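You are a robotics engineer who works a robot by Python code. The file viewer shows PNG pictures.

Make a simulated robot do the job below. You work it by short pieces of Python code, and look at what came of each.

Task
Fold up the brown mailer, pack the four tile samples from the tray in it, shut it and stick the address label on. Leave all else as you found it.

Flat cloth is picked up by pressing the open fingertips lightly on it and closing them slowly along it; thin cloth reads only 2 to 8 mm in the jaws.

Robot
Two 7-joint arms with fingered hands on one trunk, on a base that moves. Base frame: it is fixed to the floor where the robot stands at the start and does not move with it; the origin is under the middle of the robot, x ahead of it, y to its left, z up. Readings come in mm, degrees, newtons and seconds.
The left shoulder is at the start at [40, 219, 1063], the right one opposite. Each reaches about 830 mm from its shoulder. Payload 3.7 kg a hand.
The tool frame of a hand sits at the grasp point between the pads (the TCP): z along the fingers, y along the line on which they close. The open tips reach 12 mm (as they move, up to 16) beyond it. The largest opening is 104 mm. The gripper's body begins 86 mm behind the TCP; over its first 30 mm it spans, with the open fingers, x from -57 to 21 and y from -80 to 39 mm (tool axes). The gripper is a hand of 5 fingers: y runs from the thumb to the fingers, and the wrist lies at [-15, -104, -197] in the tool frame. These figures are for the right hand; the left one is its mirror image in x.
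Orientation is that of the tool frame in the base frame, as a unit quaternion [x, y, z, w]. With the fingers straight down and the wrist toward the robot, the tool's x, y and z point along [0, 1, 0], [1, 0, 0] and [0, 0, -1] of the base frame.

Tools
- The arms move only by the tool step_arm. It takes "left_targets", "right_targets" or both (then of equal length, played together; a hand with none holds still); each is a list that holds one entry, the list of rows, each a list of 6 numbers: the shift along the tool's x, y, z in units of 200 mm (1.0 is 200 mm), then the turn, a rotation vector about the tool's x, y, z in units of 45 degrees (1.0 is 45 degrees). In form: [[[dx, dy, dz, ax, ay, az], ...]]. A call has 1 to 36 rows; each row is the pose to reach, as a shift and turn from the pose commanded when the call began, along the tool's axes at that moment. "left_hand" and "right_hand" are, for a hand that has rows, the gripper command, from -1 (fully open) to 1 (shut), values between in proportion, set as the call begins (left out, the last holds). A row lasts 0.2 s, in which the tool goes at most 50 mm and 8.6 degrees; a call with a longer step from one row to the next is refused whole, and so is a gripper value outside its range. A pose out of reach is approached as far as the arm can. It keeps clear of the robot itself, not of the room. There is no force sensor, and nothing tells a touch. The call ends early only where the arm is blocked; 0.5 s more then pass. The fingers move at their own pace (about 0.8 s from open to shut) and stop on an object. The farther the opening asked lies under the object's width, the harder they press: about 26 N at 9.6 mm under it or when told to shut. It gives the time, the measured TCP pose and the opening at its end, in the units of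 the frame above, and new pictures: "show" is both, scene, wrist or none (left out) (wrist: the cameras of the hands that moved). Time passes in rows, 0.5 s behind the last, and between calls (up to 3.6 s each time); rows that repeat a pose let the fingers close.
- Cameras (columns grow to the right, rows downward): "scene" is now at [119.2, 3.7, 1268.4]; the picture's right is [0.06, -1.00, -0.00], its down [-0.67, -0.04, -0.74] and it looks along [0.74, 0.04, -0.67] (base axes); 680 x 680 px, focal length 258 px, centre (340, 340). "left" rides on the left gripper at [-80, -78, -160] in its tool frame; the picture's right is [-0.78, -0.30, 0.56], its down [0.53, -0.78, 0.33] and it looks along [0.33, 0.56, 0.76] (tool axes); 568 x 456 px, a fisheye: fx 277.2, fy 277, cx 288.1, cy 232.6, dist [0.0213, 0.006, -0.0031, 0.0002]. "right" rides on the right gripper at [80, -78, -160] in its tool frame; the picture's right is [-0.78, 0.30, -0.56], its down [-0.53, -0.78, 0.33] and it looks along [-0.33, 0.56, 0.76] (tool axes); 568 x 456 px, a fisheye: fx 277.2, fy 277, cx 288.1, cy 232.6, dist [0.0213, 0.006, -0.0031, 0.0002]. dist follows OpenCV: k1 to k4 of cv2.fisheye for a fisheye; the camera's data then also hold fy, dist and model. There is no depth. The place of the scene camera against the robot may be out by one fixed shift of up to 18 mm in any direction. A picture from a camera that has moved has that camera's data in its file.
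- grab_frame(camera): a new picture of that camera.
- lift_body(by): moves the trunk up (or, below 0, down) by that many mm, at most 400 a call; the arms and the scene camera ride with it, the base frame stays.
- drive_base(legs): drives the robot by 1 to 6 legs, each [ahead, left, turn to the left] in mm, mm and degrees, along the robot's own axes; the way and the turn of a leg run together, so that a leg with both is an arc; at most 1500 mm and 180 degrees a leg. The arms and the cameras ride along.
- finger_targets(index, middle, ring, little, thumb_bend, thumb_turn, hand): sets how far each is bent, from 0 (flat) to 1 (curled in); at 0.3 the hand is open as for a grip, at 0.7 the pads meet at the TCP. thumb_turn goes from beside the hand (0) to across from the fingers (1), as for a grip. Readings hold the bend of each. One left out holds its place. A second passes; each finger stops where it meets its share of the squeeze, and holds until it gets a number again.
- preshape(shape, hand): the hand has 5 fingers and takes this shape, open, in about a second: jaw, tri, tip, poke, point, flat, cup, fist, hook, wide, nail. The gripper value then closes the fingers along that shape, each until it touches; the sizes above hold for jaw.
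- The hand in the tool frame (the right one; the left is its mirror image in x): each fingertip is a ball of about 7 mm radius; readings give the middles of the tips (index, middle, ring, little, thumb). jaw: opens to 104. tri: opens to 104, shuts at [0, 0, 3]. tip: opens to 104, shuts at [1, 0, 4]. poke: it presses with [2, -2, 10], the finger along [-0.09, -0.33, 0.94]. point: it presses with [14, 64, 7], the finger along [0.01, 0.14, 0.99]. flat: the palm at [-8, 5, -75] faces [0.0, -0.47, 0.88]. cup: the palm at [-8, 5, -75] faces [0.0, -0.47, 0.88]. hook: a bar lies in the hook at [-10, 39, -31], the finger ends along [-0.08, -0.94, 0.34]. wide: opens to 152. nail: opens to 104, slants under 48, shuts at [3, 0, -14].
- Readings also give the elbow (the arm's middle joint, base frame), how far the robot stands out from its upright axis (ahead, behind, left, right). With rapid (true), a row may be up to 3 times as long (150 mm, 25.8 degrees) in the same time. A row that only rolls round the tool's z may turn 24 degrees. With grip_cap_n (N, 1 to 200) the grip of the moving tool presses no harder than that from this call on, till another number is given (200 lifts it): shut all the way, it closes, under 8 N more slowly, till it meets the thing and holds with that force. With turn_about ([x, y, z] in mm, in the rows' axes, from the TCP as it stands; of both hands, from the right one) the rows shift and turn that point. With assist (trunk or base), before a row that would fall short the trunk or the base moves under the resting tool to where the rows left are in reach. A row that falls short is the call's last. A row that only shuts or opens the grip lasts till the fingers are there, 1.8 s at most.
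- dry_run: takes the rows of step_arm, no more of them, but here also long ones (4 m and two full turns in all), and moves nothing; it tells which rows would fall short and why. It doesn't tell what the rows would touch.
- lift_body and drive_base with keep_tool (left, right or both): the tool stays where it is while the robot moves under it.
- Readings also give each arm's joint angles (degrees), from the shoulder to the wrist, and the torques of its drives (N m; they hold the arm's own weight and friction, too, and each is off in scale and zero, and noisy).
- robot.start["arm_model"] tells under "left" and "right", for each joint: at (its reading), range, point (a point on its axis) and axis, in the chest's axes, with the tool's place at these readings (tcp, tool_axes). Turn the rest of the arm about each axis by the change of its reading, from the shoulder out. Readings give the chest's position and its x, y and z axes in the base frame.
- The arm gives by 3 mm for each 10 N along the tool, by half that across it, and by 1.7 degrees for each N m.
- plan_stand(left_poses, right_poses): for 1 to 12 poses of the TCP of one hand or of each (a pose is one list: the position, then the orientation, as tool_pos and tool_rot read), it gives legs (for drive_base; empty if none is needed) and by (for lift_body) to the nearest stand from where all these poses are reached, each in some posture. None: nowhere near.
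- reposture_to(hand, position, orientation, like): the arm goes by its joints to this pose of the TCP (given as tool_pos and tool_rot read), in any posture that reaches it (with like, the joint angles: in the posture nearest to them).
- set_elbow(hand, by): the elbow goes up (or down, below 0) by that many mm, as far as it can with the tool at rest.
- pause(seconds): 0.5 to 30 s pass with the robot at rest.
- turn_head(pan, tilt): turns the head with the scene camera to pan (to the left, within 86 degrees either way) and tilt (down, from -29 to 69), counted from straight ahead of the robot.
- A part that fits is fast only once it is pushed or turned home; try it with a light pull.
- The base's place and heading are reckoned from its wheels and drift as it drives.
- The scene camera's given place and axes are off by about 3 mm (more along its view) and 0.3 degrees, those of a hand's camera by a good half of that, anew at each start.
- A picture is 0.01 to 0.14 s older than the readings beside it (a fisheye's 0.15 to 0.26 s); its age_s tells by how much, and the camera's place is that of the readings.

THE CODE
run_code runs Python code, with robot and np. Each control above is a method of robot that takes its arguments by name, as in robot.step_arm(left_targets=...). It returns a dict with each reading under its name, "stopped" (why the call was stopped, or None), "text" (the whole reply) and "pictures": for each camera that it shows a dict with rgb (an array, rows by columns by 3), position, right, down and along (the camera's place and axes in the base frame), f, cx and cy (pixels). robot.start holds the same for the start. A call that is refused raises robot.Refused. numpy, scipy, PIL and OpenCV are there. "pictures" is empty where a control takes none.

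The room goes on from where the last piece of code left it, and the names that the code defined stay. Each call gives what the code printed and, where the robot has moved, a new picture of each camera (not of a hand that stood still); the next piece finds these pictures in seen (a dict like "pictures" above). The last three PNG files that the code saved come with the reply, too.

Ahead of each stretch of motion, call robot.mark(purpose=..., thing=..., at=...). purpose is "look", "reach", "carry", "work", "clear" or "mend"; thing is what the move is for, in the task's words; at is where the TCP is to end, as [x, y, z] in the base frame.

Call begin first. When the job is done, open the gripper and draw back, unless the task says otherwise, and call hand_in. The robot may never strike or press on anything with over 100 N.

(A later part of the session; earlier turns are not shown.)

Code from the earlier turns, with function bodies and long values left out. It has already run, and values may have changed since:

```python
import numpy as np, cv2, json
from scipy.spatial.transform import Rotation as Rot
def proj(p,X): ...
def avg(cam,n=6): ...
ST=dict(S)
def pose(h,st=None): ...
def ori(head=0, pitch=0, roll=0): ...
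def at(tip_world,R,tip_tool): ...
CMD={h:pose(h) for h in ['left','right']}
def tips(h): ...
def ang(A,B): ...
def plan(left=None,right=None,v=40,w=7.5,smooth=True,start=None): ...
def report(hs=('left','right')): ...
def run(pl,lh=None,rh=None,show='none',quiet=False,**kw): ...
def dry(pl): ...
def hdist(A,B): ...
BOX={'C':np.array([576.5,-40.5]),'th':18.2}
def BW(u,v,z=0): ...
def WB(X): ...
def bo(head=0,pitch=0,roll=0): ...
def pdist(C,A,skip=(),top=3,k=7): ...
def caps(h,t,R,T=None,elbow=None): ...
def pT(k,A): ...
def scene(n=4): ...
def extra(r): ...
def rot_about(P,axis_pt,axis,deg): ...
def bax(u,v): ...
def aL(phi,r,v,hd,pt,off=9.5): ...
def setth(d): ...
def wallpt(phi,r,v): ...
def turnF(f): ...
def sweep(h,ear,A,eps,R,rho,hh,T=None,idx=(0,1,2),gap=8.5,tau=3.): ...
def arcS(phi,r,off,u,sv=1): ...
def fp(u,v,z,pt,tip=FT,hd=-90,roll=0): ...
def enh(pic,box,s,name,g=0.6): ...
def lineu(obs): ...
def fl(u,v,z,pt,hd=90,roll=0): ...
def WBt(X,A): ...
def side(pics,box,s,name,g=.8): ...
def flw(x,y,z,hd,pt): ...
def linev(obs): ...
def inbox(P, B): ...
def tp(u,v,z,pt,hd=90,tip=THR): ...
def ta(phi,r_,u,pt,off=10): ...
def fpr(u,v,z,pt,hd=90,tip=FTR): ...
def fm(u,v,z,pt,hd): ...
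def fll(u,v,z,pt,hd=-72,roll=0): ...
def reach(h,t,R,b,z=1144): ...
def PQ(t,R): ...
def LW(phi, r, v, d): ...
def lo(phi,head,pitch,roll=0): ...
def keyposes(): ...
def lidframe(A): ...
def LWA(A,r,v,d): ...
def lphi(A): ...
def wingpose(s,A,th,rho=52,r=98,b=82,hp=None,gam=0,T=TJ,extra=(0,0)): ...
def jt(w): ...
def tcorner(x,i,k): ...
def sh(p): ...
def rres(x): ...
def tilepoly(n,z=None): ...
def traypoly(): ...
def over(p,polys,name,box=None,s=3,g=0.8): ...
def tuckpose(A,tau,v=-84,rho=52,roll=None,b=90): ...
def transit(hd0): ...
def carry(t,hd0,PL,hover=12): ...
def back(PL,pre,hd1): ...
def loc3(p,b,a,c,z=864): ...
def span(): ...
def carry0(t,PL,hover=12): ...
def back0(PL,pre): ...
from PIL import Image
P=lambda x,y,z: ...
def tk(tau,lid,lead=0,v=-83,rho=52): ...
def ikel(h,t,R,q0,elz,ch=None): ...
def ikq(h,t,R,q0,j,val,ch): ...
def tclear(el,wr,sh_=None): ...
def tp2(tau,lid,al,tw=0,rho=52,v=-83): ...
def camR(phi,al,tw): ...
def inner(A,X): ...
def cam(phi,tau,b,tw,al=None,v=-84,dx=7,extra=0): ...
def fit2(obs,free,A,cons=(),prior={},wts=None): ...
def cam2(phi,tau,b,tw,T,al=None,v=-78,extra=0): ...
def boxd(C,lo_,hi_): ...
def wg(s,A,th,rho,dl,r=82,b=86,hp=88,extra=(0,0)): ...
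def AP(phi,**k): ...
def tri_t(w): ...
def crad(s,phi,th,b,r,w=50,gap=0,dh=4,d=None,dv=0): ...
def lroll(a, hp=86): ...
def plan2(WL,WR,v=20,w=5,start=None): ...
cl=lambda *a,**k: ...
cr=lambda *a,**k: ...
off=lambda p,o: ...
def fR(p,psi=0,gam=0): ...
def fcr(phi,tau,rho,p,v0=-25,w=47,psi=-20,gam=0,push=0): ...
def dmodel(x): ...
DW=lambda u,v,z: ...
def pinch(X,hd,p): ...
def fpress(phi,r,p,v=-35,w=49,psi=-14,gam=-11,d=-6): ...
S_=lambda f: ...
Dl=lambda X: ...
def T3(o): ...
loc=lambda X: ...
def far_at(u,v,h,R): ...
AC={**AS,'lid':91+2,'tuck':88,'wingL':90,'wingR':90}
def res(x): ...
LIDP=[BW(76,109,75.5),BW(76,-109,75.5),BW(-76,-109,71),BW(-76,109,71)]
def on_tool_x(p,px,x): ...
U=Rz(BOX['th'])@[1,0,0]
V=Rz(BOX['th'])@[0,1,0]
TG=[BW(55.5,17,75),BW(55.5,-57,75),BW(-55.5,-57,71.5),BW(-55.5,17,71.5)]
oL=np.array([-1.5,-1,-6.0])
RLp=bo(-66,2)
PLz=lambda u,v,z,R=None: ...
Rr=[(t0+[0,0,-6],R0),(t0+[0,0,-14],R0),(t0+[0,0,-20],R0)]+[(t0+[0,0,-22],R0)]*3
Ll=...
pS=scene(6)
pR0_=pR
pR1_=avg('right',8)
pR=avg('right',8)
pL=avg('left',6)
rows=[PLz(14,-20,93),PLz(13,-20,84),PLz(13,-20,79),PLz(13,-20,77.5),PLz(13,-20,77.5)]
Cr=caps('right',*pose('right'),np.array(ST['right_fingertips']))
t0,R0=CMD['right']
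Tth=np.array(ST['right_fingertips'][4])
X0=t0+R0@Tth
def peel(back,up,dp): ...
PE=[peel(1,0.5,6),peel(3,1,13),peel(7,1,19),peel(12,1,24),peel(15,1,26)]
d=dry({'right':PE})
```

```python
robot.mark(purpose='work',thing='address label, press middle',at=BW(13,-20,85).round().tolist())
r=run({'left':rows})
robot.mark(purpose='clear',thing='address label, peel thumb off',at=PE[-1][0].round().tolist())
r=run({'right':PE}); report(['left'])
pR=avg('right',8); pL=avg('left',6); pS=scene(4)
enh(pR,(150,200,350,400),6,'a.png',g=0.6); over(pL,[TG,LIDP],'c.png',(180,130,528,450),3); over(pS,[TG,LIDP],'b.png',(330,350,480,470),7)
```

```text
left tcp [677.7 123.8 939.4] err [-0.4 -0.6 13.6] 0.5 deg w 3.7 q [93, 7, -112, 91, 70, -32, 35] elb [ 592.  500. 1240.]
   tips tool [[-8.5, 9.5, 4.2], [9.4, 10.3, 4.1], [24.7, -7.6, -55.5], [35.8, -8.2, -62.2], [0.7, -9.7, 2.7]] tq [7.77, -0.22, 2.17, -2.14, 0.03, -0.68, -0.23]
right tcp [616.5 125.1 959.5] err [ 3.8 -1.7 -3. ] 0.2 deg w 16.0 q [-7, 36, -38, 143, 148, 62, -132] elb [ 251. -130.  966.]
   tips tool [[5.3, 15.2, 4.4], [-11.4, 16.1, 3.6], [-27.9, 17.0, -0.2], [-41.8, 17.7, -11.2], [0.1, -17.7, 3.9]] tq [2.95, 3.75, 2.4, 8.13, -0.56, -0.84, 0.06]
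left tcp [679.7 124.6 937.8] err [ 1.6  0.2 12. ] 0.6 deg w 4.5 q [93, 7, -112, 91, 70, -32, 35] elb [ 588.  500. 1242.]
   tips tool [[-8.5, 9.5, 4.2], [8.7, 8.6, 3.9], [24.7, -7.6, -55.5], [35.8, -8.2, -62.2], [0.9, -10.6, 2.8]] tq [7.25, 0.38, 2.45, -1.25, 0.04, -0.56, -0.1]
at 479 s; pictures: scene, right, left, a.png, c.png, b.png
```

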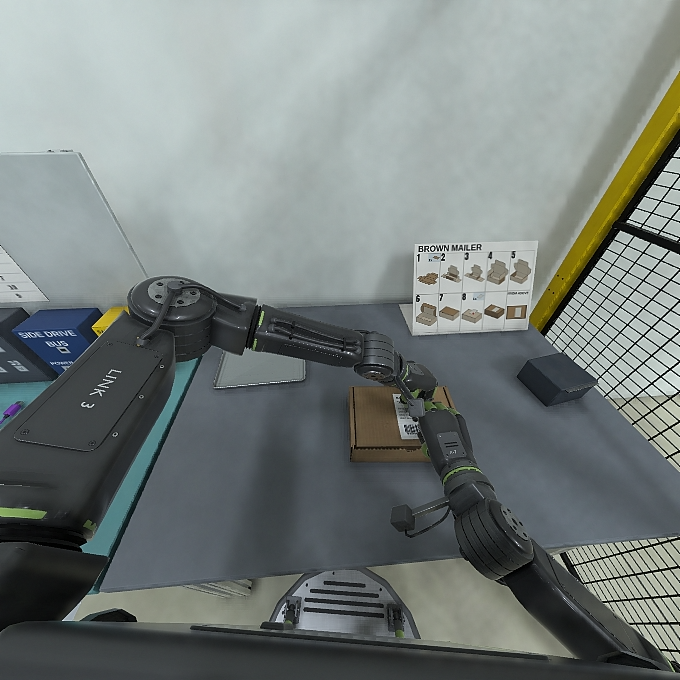

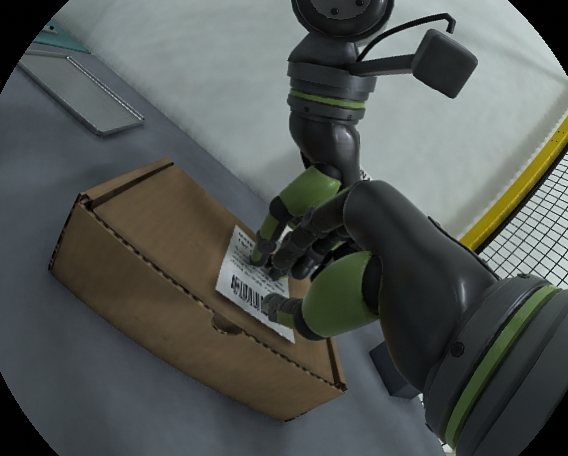

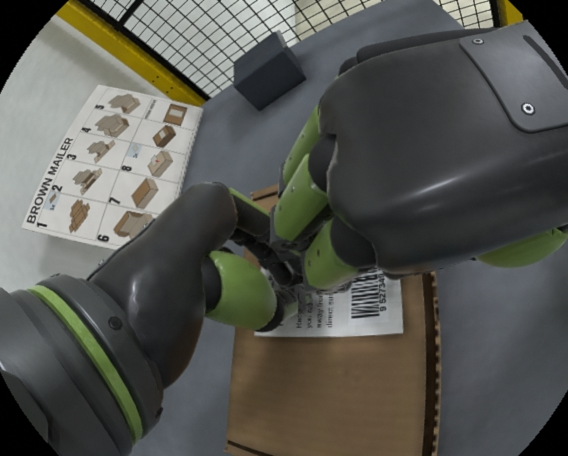

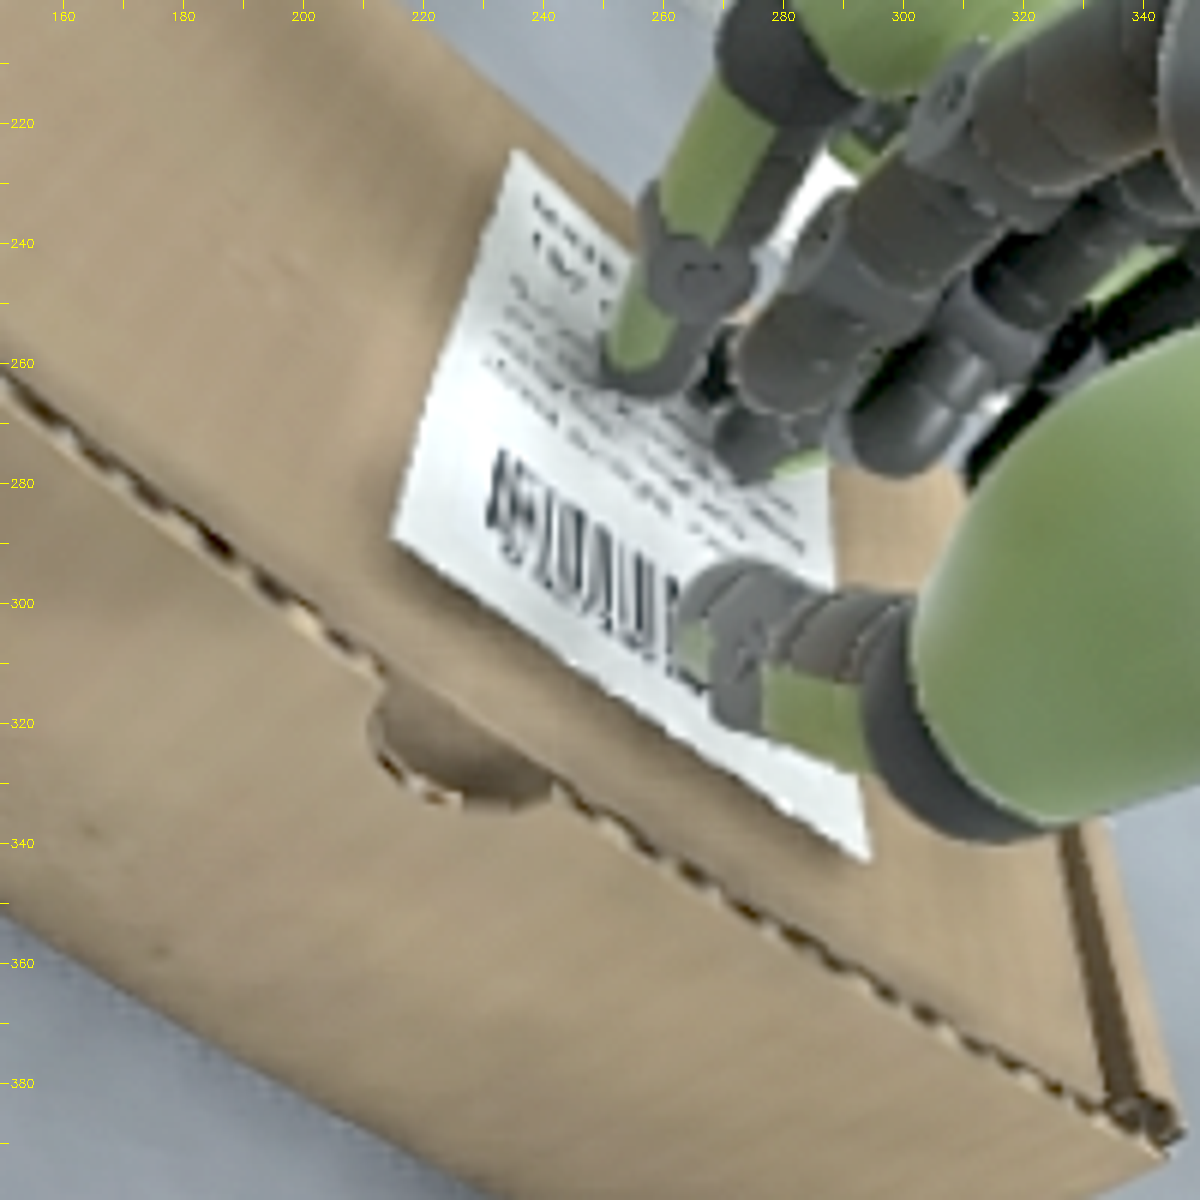

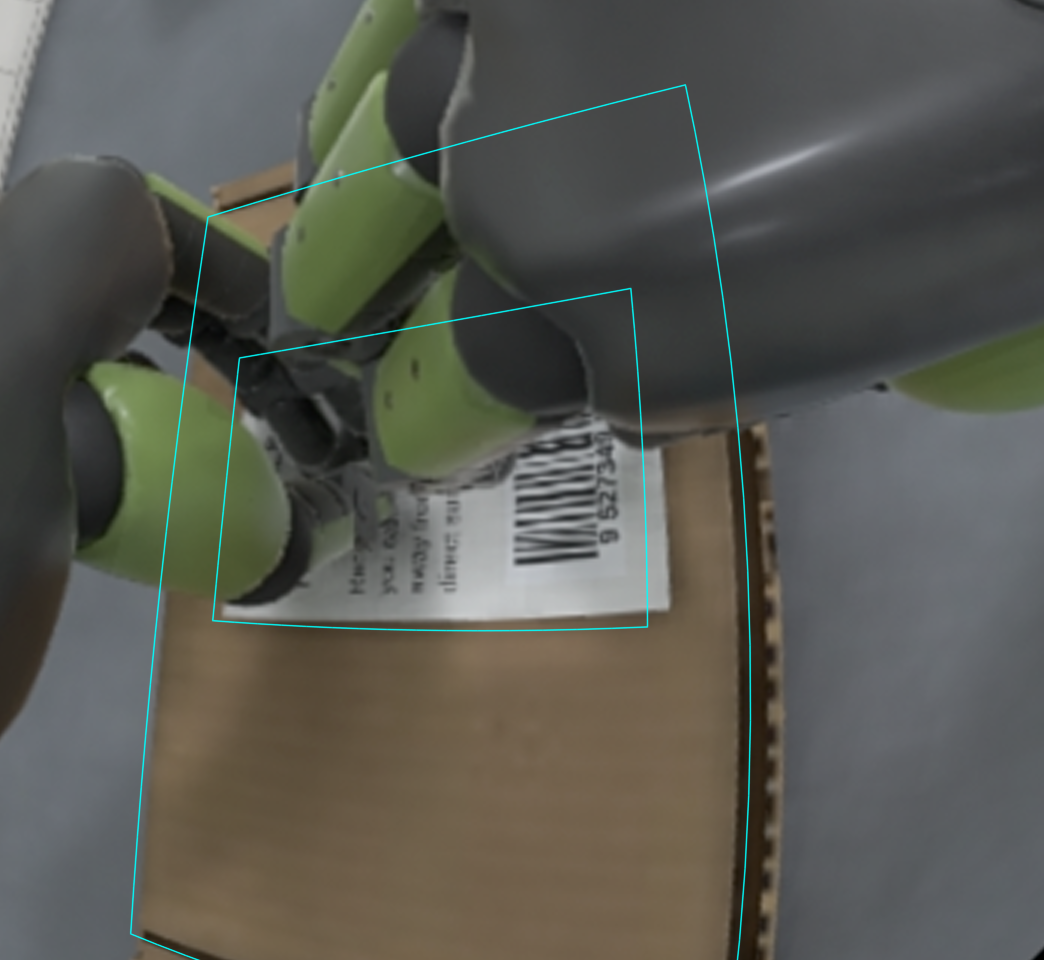

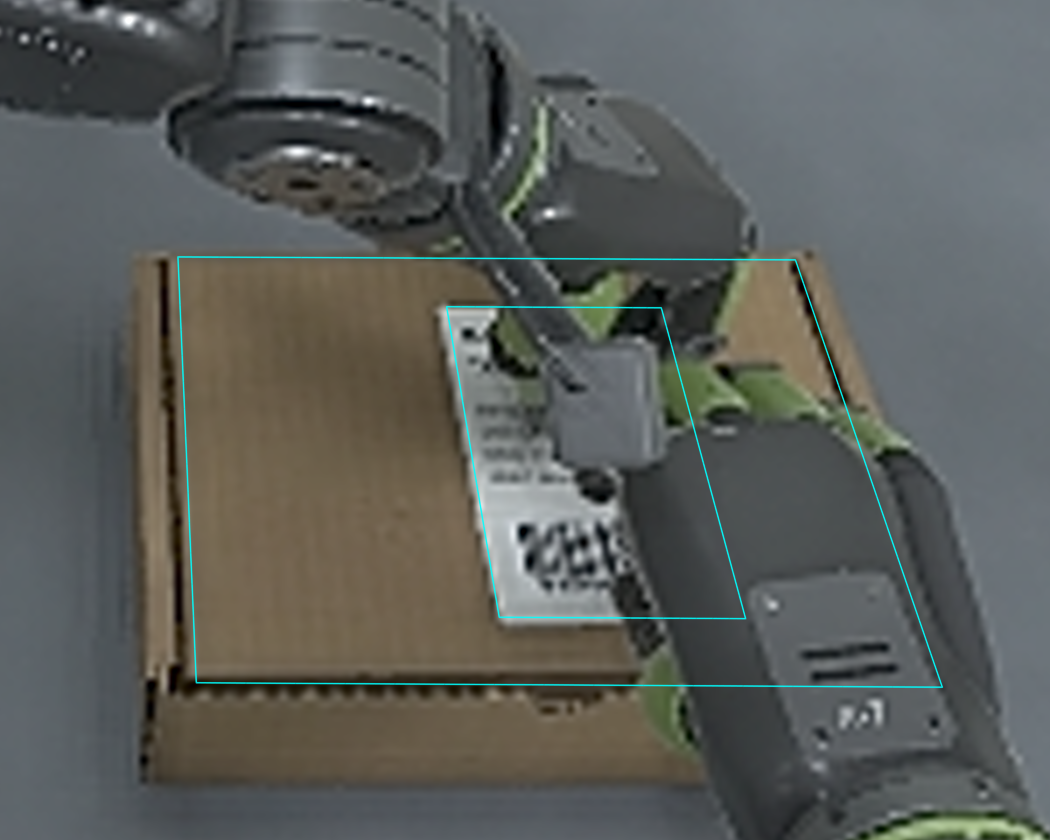

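```python
import inspect
report()
```

```text
left tcp [679.7 124.6 937.8] err [ 1.6  0.2 12. ] 0.6 deg w 4.5 q [93, 7, -112, 91, 70, -32, 35] elb [ 588.  500. 1242.]
   tips tool [[-8.5, 9.5, 4.2], [8.7, 8.6, 3.9], [24.7, -7.6, -55.5], [35.8, -8.2, -62.2], [0.9, -10.6, 2.8]] tq [7.25, 0.38, 2.45, -1.25, 0.04, -0.56, -0.1]
right tcp [616.5 125.1 959.5] err [ 3.8 -1.7 -3. ] 0.2 deg w 16.0 q [-7, 36, -38, 143, 148, 62, -132] elb [ 251. -130.  966.]
   tips tool [[5.3, 15.2, 4.4], [-11.4, 16.1, 3.6], [-27.9, 17.0, -0.2], [-41.8, 17.7, -11.2], [0.1, -17.7, 3.9]] tq [2.95, 3.75, 2.4, 8.13, -0.56, -0.84, 0.06]
at 479 s; pictures: none, as the robot has not moved
```

```python
s=scene(6)
print(proj(s,np.array([BW(0,0,75)])))
print(oL, BOX, TG, LIDP)
c=proj(s,np.array([BW(0,0,75)]))[0].astype(int)
enh(s,(c[0]-90,c[1]-80,c[0]+90,c[1]+100),5,'a.png',0.8)
l=avg('left',4); r=avg('right',4)
Image.fromarray(l['rgb']).resize((1136,912),Image.BICUBIC).save('b.png')
Image.fromarray(r['rgb']).resize((1136,912),Image.BICUBIC).save('c.png')
print(WB(tips('left')).round(1)); print(WB(tips('right')).round(1))
print(pose('right'), pose('left'))
```

```text
[[404.39183651 413.52134314]]
[-1.5 -1.  -6. ] {'C': array([665.74830913, 144.79548427]), 'th': np.float64(2.553346879400732)} [array([720.43586483, 164.25110688, 929.3       ]), array([723.73253234,  90.3245759 , 929.3       ]), array([612.84273586,  85.37957464, 925.8       ]), array([609.54606836, 159.30610563, 925.8       ])] [array([736.81695233, 257.07303302, 929.8       ]), array([746.5287566 ,  39.28946877, 929.8       ]), array([594.67966593,  32.51793552, 925.3       ]), array([584.96786166, 250.30149977, 925.3       ])]
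[[  9.2 -33.1  79.8]
 [ 24.5 -25.3  79.9]
 [ 31.8  -1.5 138.5]
 [ 41.6   3.8 145.1]
 [  9.6 -10.9  80.2]]
[[-35.7 -10.5 110.1]
 [-34.2 -26.9 113. ]
 [-34.5 -43.  118.3]
 [-39.5 -56.3 128.9]
 [-61.8 -19.7  91.6]]
(array([616.5, 125.1, 959.5]), array([[-0.12169718,  0.78998276,  0.60093014],
       [ 0.98720636,  0.15917478, -0.00932739],
       [-0.1030214 ,  0.59210693, -0.79924713]])) (array([679.7, 124.6, 937.8]), array([[ 0.89506464,  0.44565218,  0.01591936],
       [ 0.44591627, -0.89411432, -0.04145197],
       [-0.00423943,  0.0442009 , -0.99901367]]))
at 479 s; pictures: a.png, b.png, c.png
```

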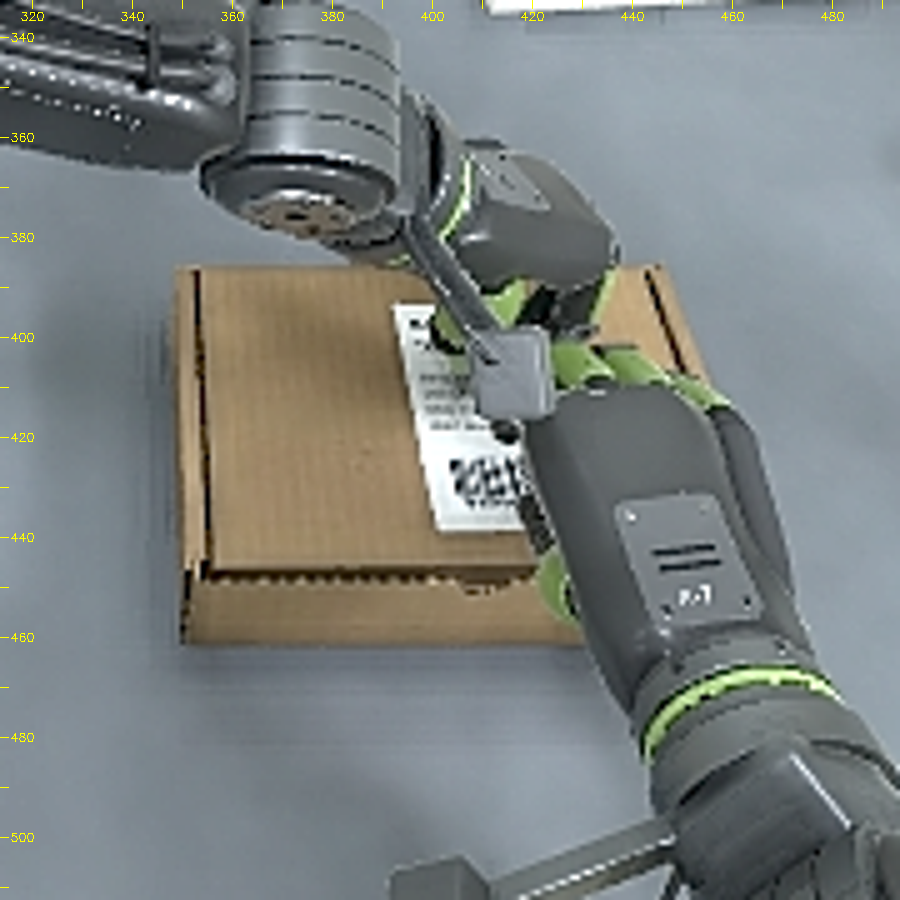

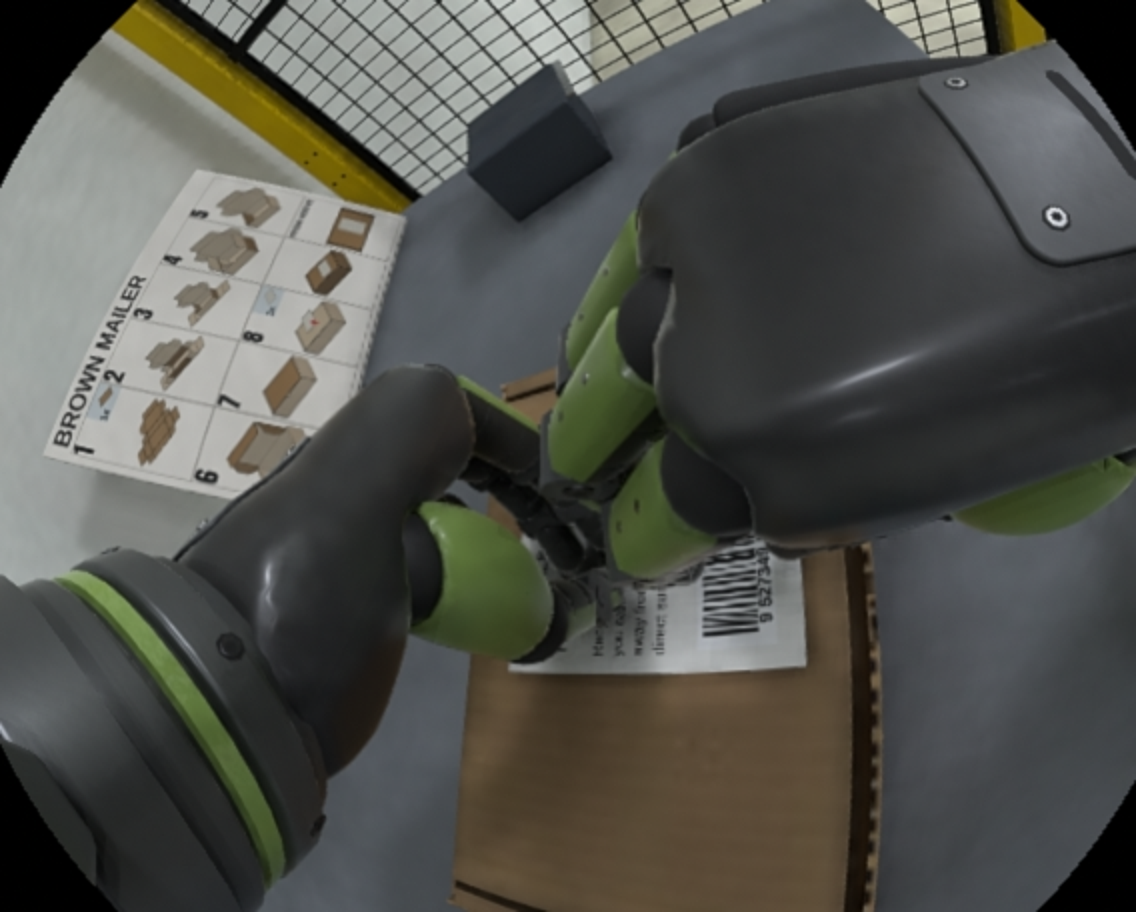

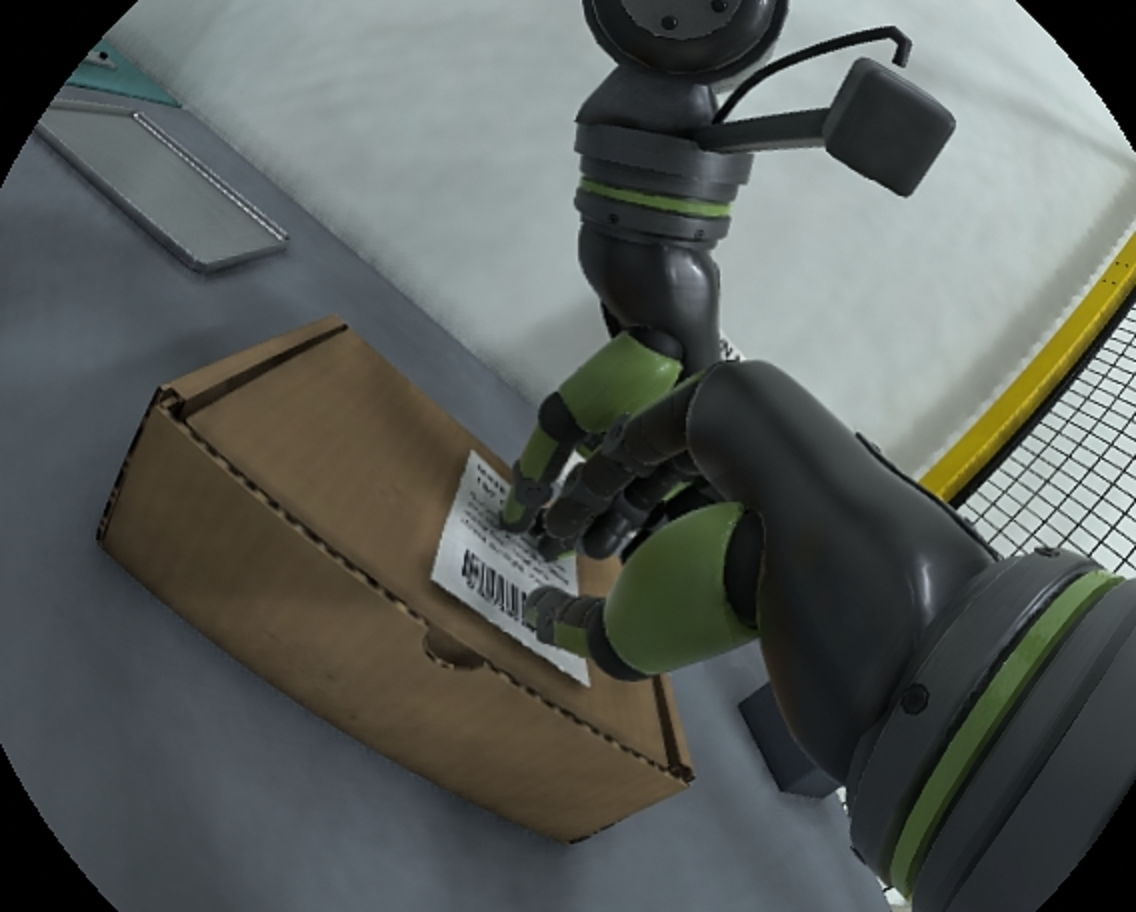

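```python
t,R=CMD['right']
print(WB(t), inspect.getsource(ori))
W=[(BW(-66,-32,125),R),(BW(-90,-110,150),bo(8,37)),(BW(-90,-220,165),bo(22,37))]
pl=plan(right=W,v=35,w=6); d=dry(pl)
```

```text
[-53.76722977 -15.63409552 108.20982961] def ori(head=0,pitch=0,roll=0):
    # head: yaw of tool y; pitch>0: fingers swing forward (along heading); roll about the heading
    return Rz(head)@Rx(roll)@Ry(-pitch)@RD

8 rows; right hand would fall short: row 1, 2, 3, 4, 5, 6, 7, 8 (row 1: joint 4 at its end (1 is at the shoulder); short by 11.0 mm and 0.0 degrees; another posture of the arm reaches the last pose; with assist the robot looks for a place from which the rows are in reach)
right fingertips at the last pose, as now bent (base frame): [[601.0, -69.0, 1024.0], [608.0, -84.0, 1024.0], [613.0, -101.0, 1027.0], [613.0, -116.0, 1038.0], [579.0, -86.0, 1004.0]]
at 479 s; pictures: scene
```

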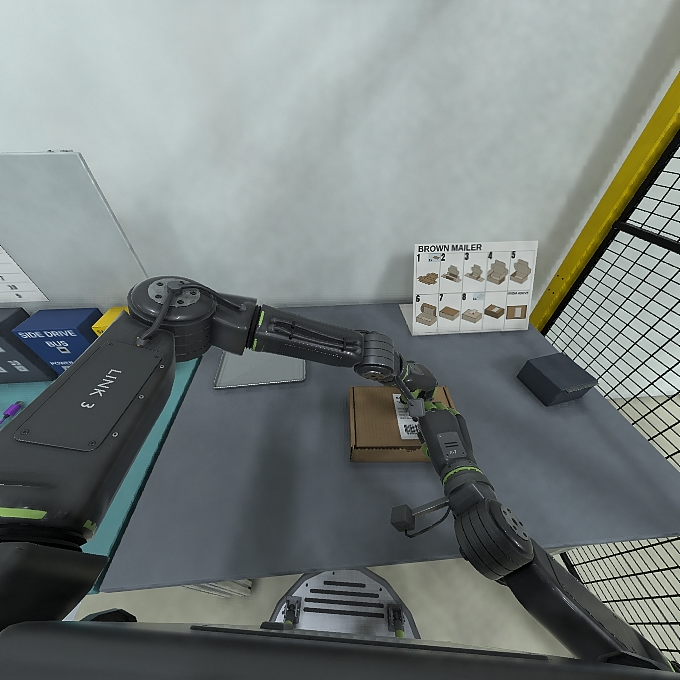

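```python
sh=np.array([271,44,1228.]); print(ST.get('chest_position'),[k for k in ST.keys()])
wr=lambda p:p[0]+p[1]@np.array([-15,-104,-197.])
print(wr(CMD['right']),np.linalg.norm(wr(CMD['right'])-sh))
cands={'a':[(BW(-56,-32,122),bo(12,34)),(BW(-55,-100,145),bo(25,30)),(BW(-45,-210,165),bo(45,28))],
'b':[(BW(-56,-35,120),bo(14,36)),(BW(-50,-100,140),bo(30,34)),(BW(-40,-200,160),bo(55,32))]}
Tl=np.array(ST['left_fingertips']);Tr=np.array(ST['right_fingertips'])
for k,W in cands.items():
    pl=plan(right=W,v=30,w=6); d=dry(pl)
    for p in pl['right']: print(WB(p[0]).round(), round(np.linalg.norm(wr(p)-sh)), hdist(caps('left',*pose('left'),Tl),caps('right',*p,Tr)))
```

```text
None ['stopped', 'text', 'time_s', 'left_tool_pos', 'left_tool_rot', 'left_gripper_width', 'left_shape', 'left_bend', 'left_fingertips', 'left_joint angles', 'left_joint torques', 'left_elbow', 'right_tool_pos', 'right_tool_rot', 'right_gripper_width', 'right_shape', 'right_bend', 'right_fingertips', 'right_joint angles', 'right_joint torques', 'right_elbow', 'trunk travel left (down, up)', 'robot x, y, heading', 'stands out', 'chest position', 'chest axes', 'head pan, tilt', 'pictures', 'arm_model', "left joints allow a turn about the tool's z of", "right joints allow a turn about the tool's z of", 'taken', 'stopped in row 10 (right hand)', 'left hand out of reach, approached as far as the arm can']
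[ 413.89993926   97.23543527 1059.68622555] 227.1209608986401
10 rows; right hand would fall short: row 2, 3, 4, 5, 6, 7 (row 2: joint 4 at its end (1 is at the shoulder); short by 10.0 mm and 4.0 degrees; another posture of the arm reaches the last pose; with assist the robot looks for a place from which the rows are in reach)
right fingertips at the last pose, as now bent (base frame): [[640.0, -53.0, 1021.0], [653.0, -64.0, 1021.0], [665.0, -77.0, 1025.0], [672.0, -89.0, 1036.0], [625.0, -79.0, 1006.0]]
[-54. -17. 111.] 222 (0.5, 'f3', 'f1')
[-56. -25. 117.] 215 (2.0, 'f3', 'f1')
[-56. -42. 127.] 211 (5.3, 'f3', 'f0')
[-56. -68. 136.] 217 (22.6, 'f3', 'f0')
[-55. -94. 144.] 233 (46.3, 'f3', 'f0')
[ -54. -121.  150.] 257 (64.8, 'palm', 'f0')
[ -52. -148.  156.] 287 (85.3, 'palm', 'f0')
[ -49. -175.  161.] 320 (107.9, 'palm', 'f0')
[ -47. -198.  164.] 349 (128.0, 'palm', 'f0')
[ -45. -210.  165.] 365 (138.8, 'palm', 'f0')
11 rows; right hand would fall short: row 2, 3 (row 2: joint 4 at its end (1 is at the shoulder); short by 6.0 mm and 2.0 degrees; another posture of the arm reaches the last pose; with assist the robot looks for a place from which the rows are in reach)
right fingertips at the last pose, as now bent (base frame): [[642.0, -42.0, 1017.0], [656.0, -51.0, 1017.0], [670.0, -61.0, 1021.0], [679.0, -73.0, 1032.0], [632.0, -69.0, 1000.0]]
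[-55. -18. 110.] 224 (0.9, 'f3', 'f1')
[-55. -25. 115.] 219 (2.8, 'f3', 'f1')
[-56. -39. 122.] 219 (5.2, 'f3', 'f0')
[-54. -59. 129.] 226 (15.3, 'f3', 'f0')
[-52. -83. 136.] 244 (34.4, 'f3', 'f0')
[ -49. -106.  142.] 267 (52.1, 'palm', 'f0')
[ -47. -128.  147.] 294 (67.2, 'palm', 'f0')
[ -45. -150.  151.] 324 (84.5, 'palm', 'f0')
[ -43. -172.  156.] 356 (103.0, 'palm', 'f0')
[ -41. -190.  159.] 384 (119.3, 'palm', 'f0')
[ -40. -200.  160.] 398 (128.1, 'palm', 'f0')
at 479 s; pictures: scene
```

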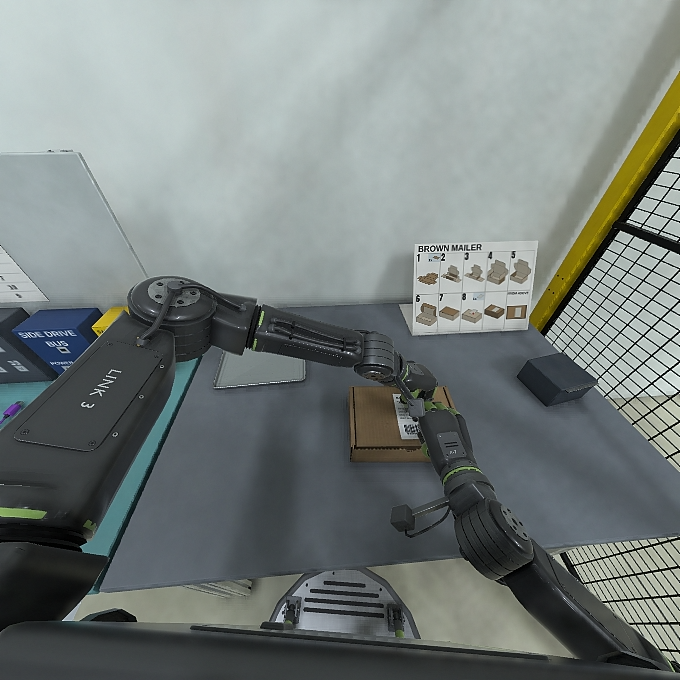

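```python
print(WB(pose('right')[0]), ang(CMD['right'][1],bo(0,37)), [round(ang(CMD['right'][1],bo(h,37)),1) for h in range(0,12,2)])
cands={'c':[(BW(-59,-30,112),bo(17,39)),(BW(-54,-90,128),bo(36,38)),(BW(-50,-195,160),bo(58,36))]}
for k,W in cands.items():
    pl=plan(right=W,v=30,w=6); d=dry(pl)
    for p in pl['right']: print(WB(p[0]).round(), WB(p[0]+p[1]@Tr[4]).round(), round(np.linalg.norm(wr(p)-sh)), hdist(caps('left',*pose('left'),Tl),caps('right',*p,Tr)))
```

```text
[-50.07683938 -17.48193957 105.2       ] 7.2013975514805475 [np.float64(7.2), np.float64(6.2), np.float64(5.7), np.float64(6.0), np.float64(6.8), np.float64(8.0)]
11 rows; every row is in reach
right fingertips at the last pose, as now bent (base frame): [[630.0, -38.0, 1018.0], [645.0, -46.0, 1018.0], [659.0, -56.0, 1022.0], [668.0, -68.0, 1032.0], [622.0, -64.0, 999.0]]
[-55. -16. 108.] [-67. -19.  95.] 226 (2.2, 'f3', 'f1')
[-57. -20. 109.] [-69. -23.  95.] 225 (4.3, 'f3', 'f1')
[-59. -29. 112.] [-70. -32.  97.] 229 (7.6, 'f3', 'f1')
[-58. -42. 115.] [-69. -46. 101.] 237 (10.9, 'f3', 'f0')
[-57. -60. 120.] [-67. -65. 106.] 251 (18.5, 'f3', 'f0')
[-55. -81. 126.] [-64. -88. 112.] 272 (34.3, 'f3', 'f0')
[ -53. -105.  132.] [ -62. -112.  118.] 297 (54.5, 'f3', 'f0')
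[ -52. -131.  140.] [ -60. -139.  126.] 327 (73.5, 'palm', 'f0')
[ -51. -159.  149.] [ -59. -168.  135.] 360 (95.6, 'palm', 'f0')
[ -50. -182.  156.] [ -57. -192.  142.] 388 (116.3, 'palm', 'f0')
[ -50. -195.  160.] [ -56. -205.  146.] 403 (127.7, 'palm', 'f0')
at 479 s; pictures: scene
```

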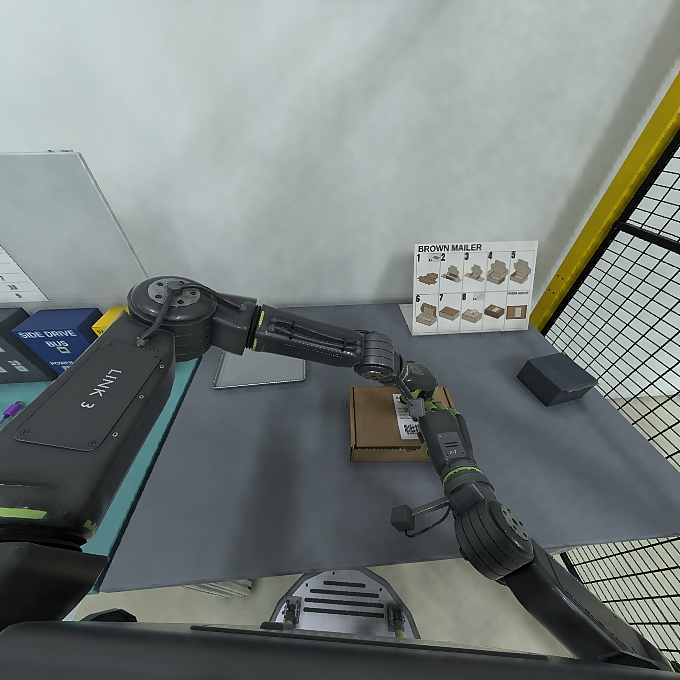

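```python
W=cands['c']; pl=plan(right=W,v=30,w=6)
print([hdist(caps('left',*pose('left'),tri_t(5)),caps('right',p[0]+np.array([4,-1.5,-3]),p[1],Tr))[0] for p in pl['right']])
robot.mark(purpose='clear',thing='address label',at=W[-1][0].round().tolist())
r=run(pl)
s=scene(6); c=proj(s,np.array([BW(0,0,75)]))[0].astype(int)
enh(s,(c[0]-80,c[1]-60,c[0]+90,c[1]+70),6,'a.png',0.8)
l=avg('left',4); r=avg('right',4)
Image.fromarray(l['rgb']).resize((1136,912),Image.BICUBIC).save('b.png')
Image.fromarray(r['rgb']).resize((1136,912),Image.BICUBIC).save('c.png')
```

```text
[17.6, 22.2, 27.7, 29.3, 33.3, 41.9, 54.3, 72.4, 95.2, 116.1, 127.6]
right tcp [ 628.   -55.3 1013.7] err [ 3.5 -3.1 -0.6] 0.3 deg w 16.0 q [-21, 71, 15, 104, 141, -54, -80] elb [ 250. -256. 1131.]
   tips tool [[5.3, 15.2, 4.4], [-11.4, 16.1, 3.6], [-27.9, 17.0, -0.2], [-41.8, 17.7, -11.2], [0.1, -17.7, 3.9]] tq [4.83, 12.22, 5.95, 2.95, 0.7, 0.44, 0.06]
at 481 s; pictures: scene, right, a.png, b.png, c.png
```

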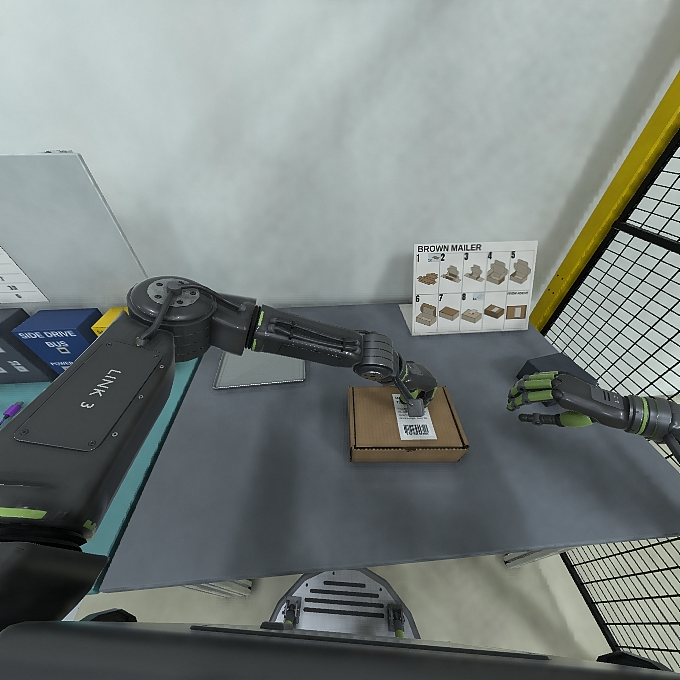

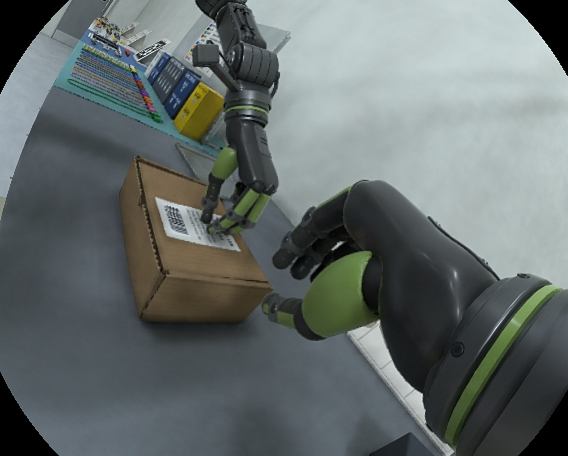

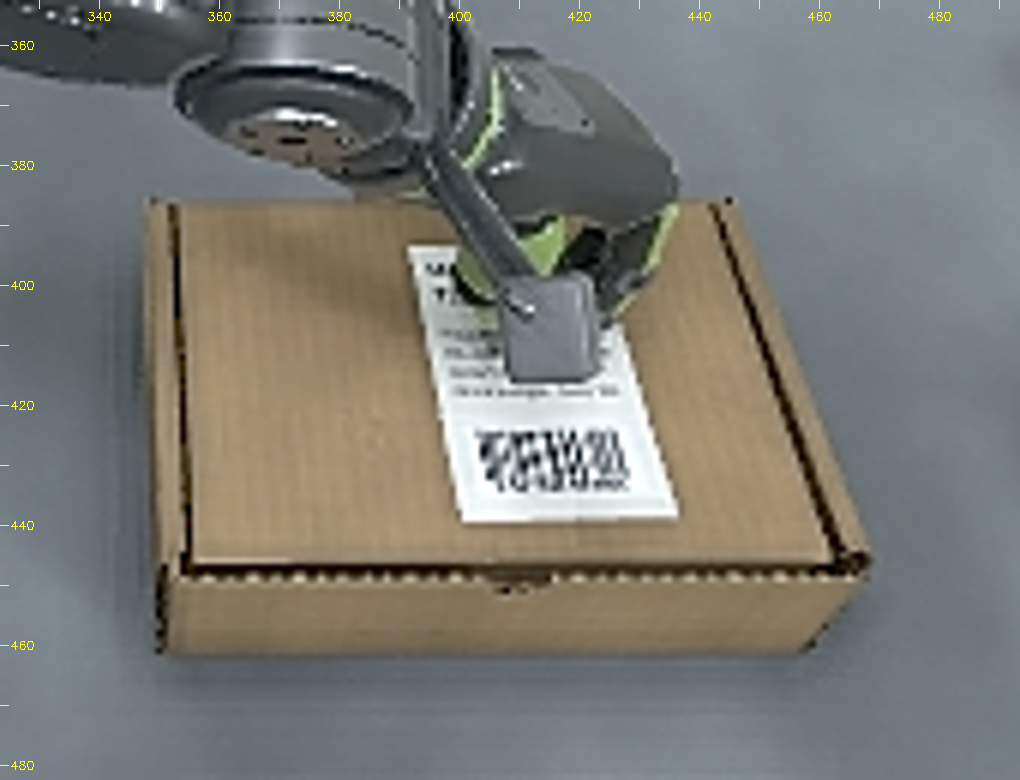

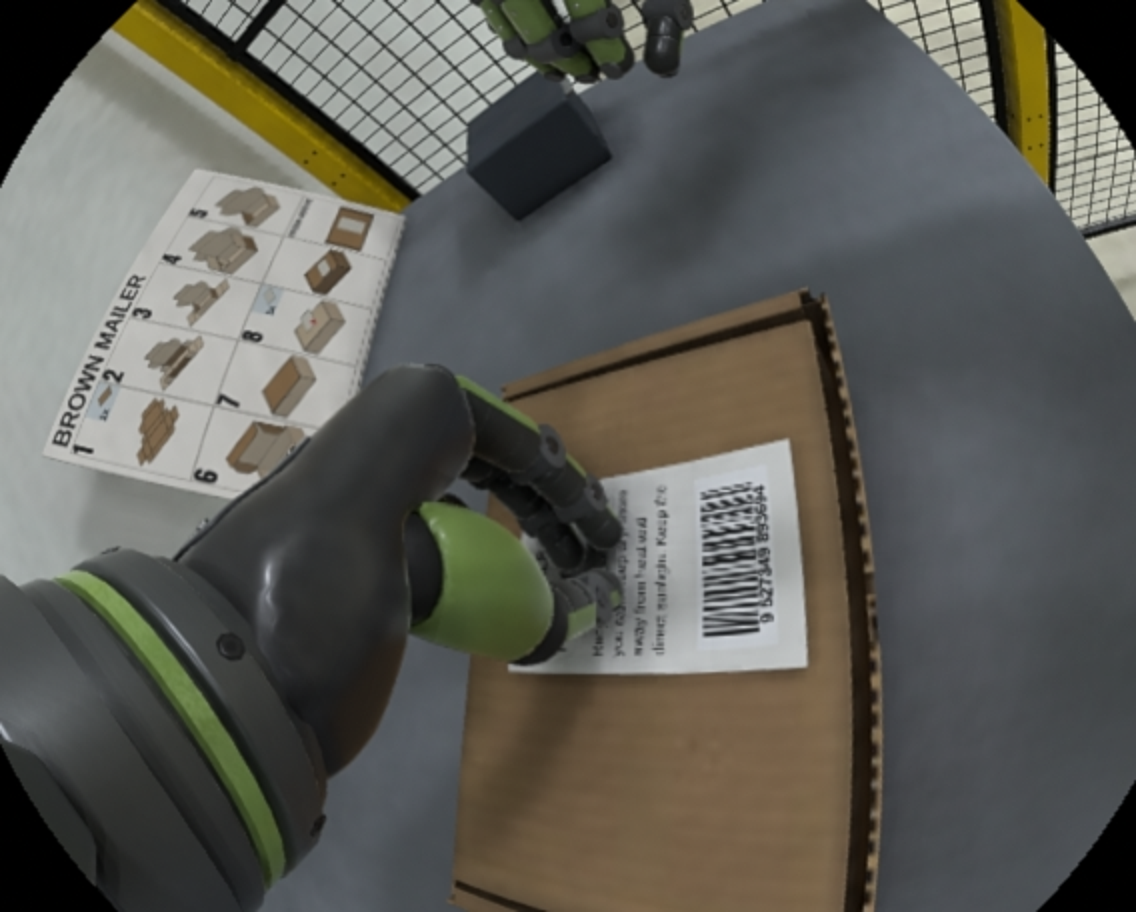

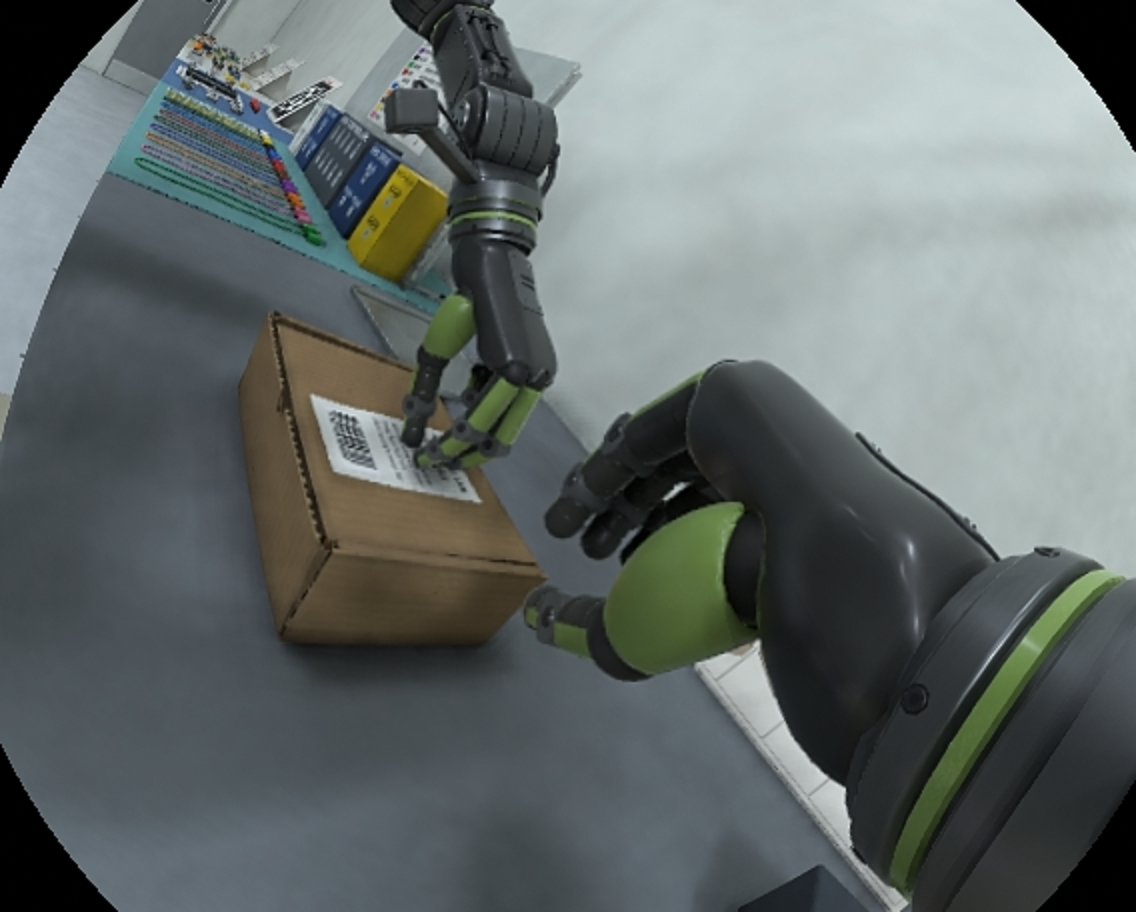

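```python
def dabrows(start,u,v,zf,R=None,zup=101,zc=None,hold=3):
    zc=zc or zf+9
    u0,v0,_=WB(start[0]-oL)
    R=RLp if R is None else R
    a=plan(left=[PLz(u0,v0,zup-8,start[1]),PLz((u0+u)/2,(v0+v)/2,zup,R),PLz(u,v,zup-6,R),PLz(u,v,zc,R)],v=16,w=6,start={'left':start})['left']
    b=[PLz(u,v,(zc+zf)/2,R),PLz(u,v,zf,R)]+[PLz(u,v,zf,R)]*hold
    return a+b
rows=dabrows(CMD['left'],-16,-21,76.5)
d=dry({'left':rows}); print([WB(p[0]-oL).round().tolist() for p in rows])
rows2=dabrows(rows[-1],-43,-21,75.5)
d2=dry({'left':rows+rows2})
if 'every row' in d2['text']:
    robot.mark(purpose='work',thing='address label',at=rows[-1][0].round().tolist())
    r=run({'left':rows})
    print(WB(tips('left')).round(1)[[0,1,4]])
    robot.mark(purpose='work',thing='address label',at=rows2[-1][0].round().tolist())
    r=run({'left':rows2})
    print(WB(tips('left')).round(1)[[0,1,4]])
    s=scene(6); enh(s,(c[0]-80,c[1]-60,c[0]+90,c[1]+70),6,'a.png',0.8)
    l=avg('left',4); r=avg('right',6)
    Image.fromarray(l['rgb']).resize((1136,912),Image.BICUBIC).save('b.png')
    enh(r,(110,140,290,330),6,'c.png',0.8)
```

```text
9 rows; every row is in reach
left fingertips at the last pose, as now bent (base frame): [[646.0, 110.0, 927.0], [661.0, 117.0, 927.0], [668.0, 142.0, 986.0], [678.0, 148.0, 992.0], [645.0, 132.0, 927.0]]
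[[13.0, -20.0, 92.0], [2.0, -20.0, 100.0], [-12.0, -21.0, 98.0], [-16.0, -21.0, 86.0], [-16.0, -21.0, 81.0], [-16.0, -21.0, 76.0], [-16.0, -21.0, 76.0], [-16.0, -21.0, 76.0], [-16.0, -21.0, 76.0]]
18 rows; every row is in reach
left fingertips at the last pose, as now bent (base frame): [[619.0, 109.0, 926.0], [634.0, 116.0, 926.0], [641.0, 141.0, 985.0], [651.0, 147.0, 991.0], [618.0, 131.0, 926.0]]
left tcp [649.6 122.9 937. ] err [ 0.4  0.8 12.2] 0.6 deg w 4.8 q [94, 7, -112, 97, 62, -35, 45] elb [ 591.  508. 1240.]
   tips tool [[-8.5, 9.5, 4.2], [7.9, 9.7, 4.2], [24.7, -7.6, -55.5], [35.8, -8.2, -62.2], [-0.6, -10.1, 2.8]] tq [7.7, -0.21, 2.33, -2.04, 0.08, -0.66, -0.26]
[[-21.  -33.5  79. ]
 [ -5.9 -27.   78.8]
 [-21.7 -12.3  79.5]]
left tcp [622.5 121.4 937.5] err [ 0.3  0.5 13.7] 0.6 deg w 4.9 q [92, 8, -111, 102, 56, -39, 51] elb [ 592.  506. 1232.]
   tips tool [[-8.5, 9.5, 4.2], [9.5, 9.7, 4.7], [24.7, -7.6, -55.5], [35.8, -8.2, -62.2], [0.8, -11.2, 3.3]] tq [6.39, -0.37, 1.78, -1.89, 0.01, -0.51, -0.17]
[[-48.1 -33.7  79.5]
 [-31.6 -26.6  78.8]
 [-48.  -11.   79.4]]
at 486 s; pictures: scene, left, a.png, b.png, c.png
```

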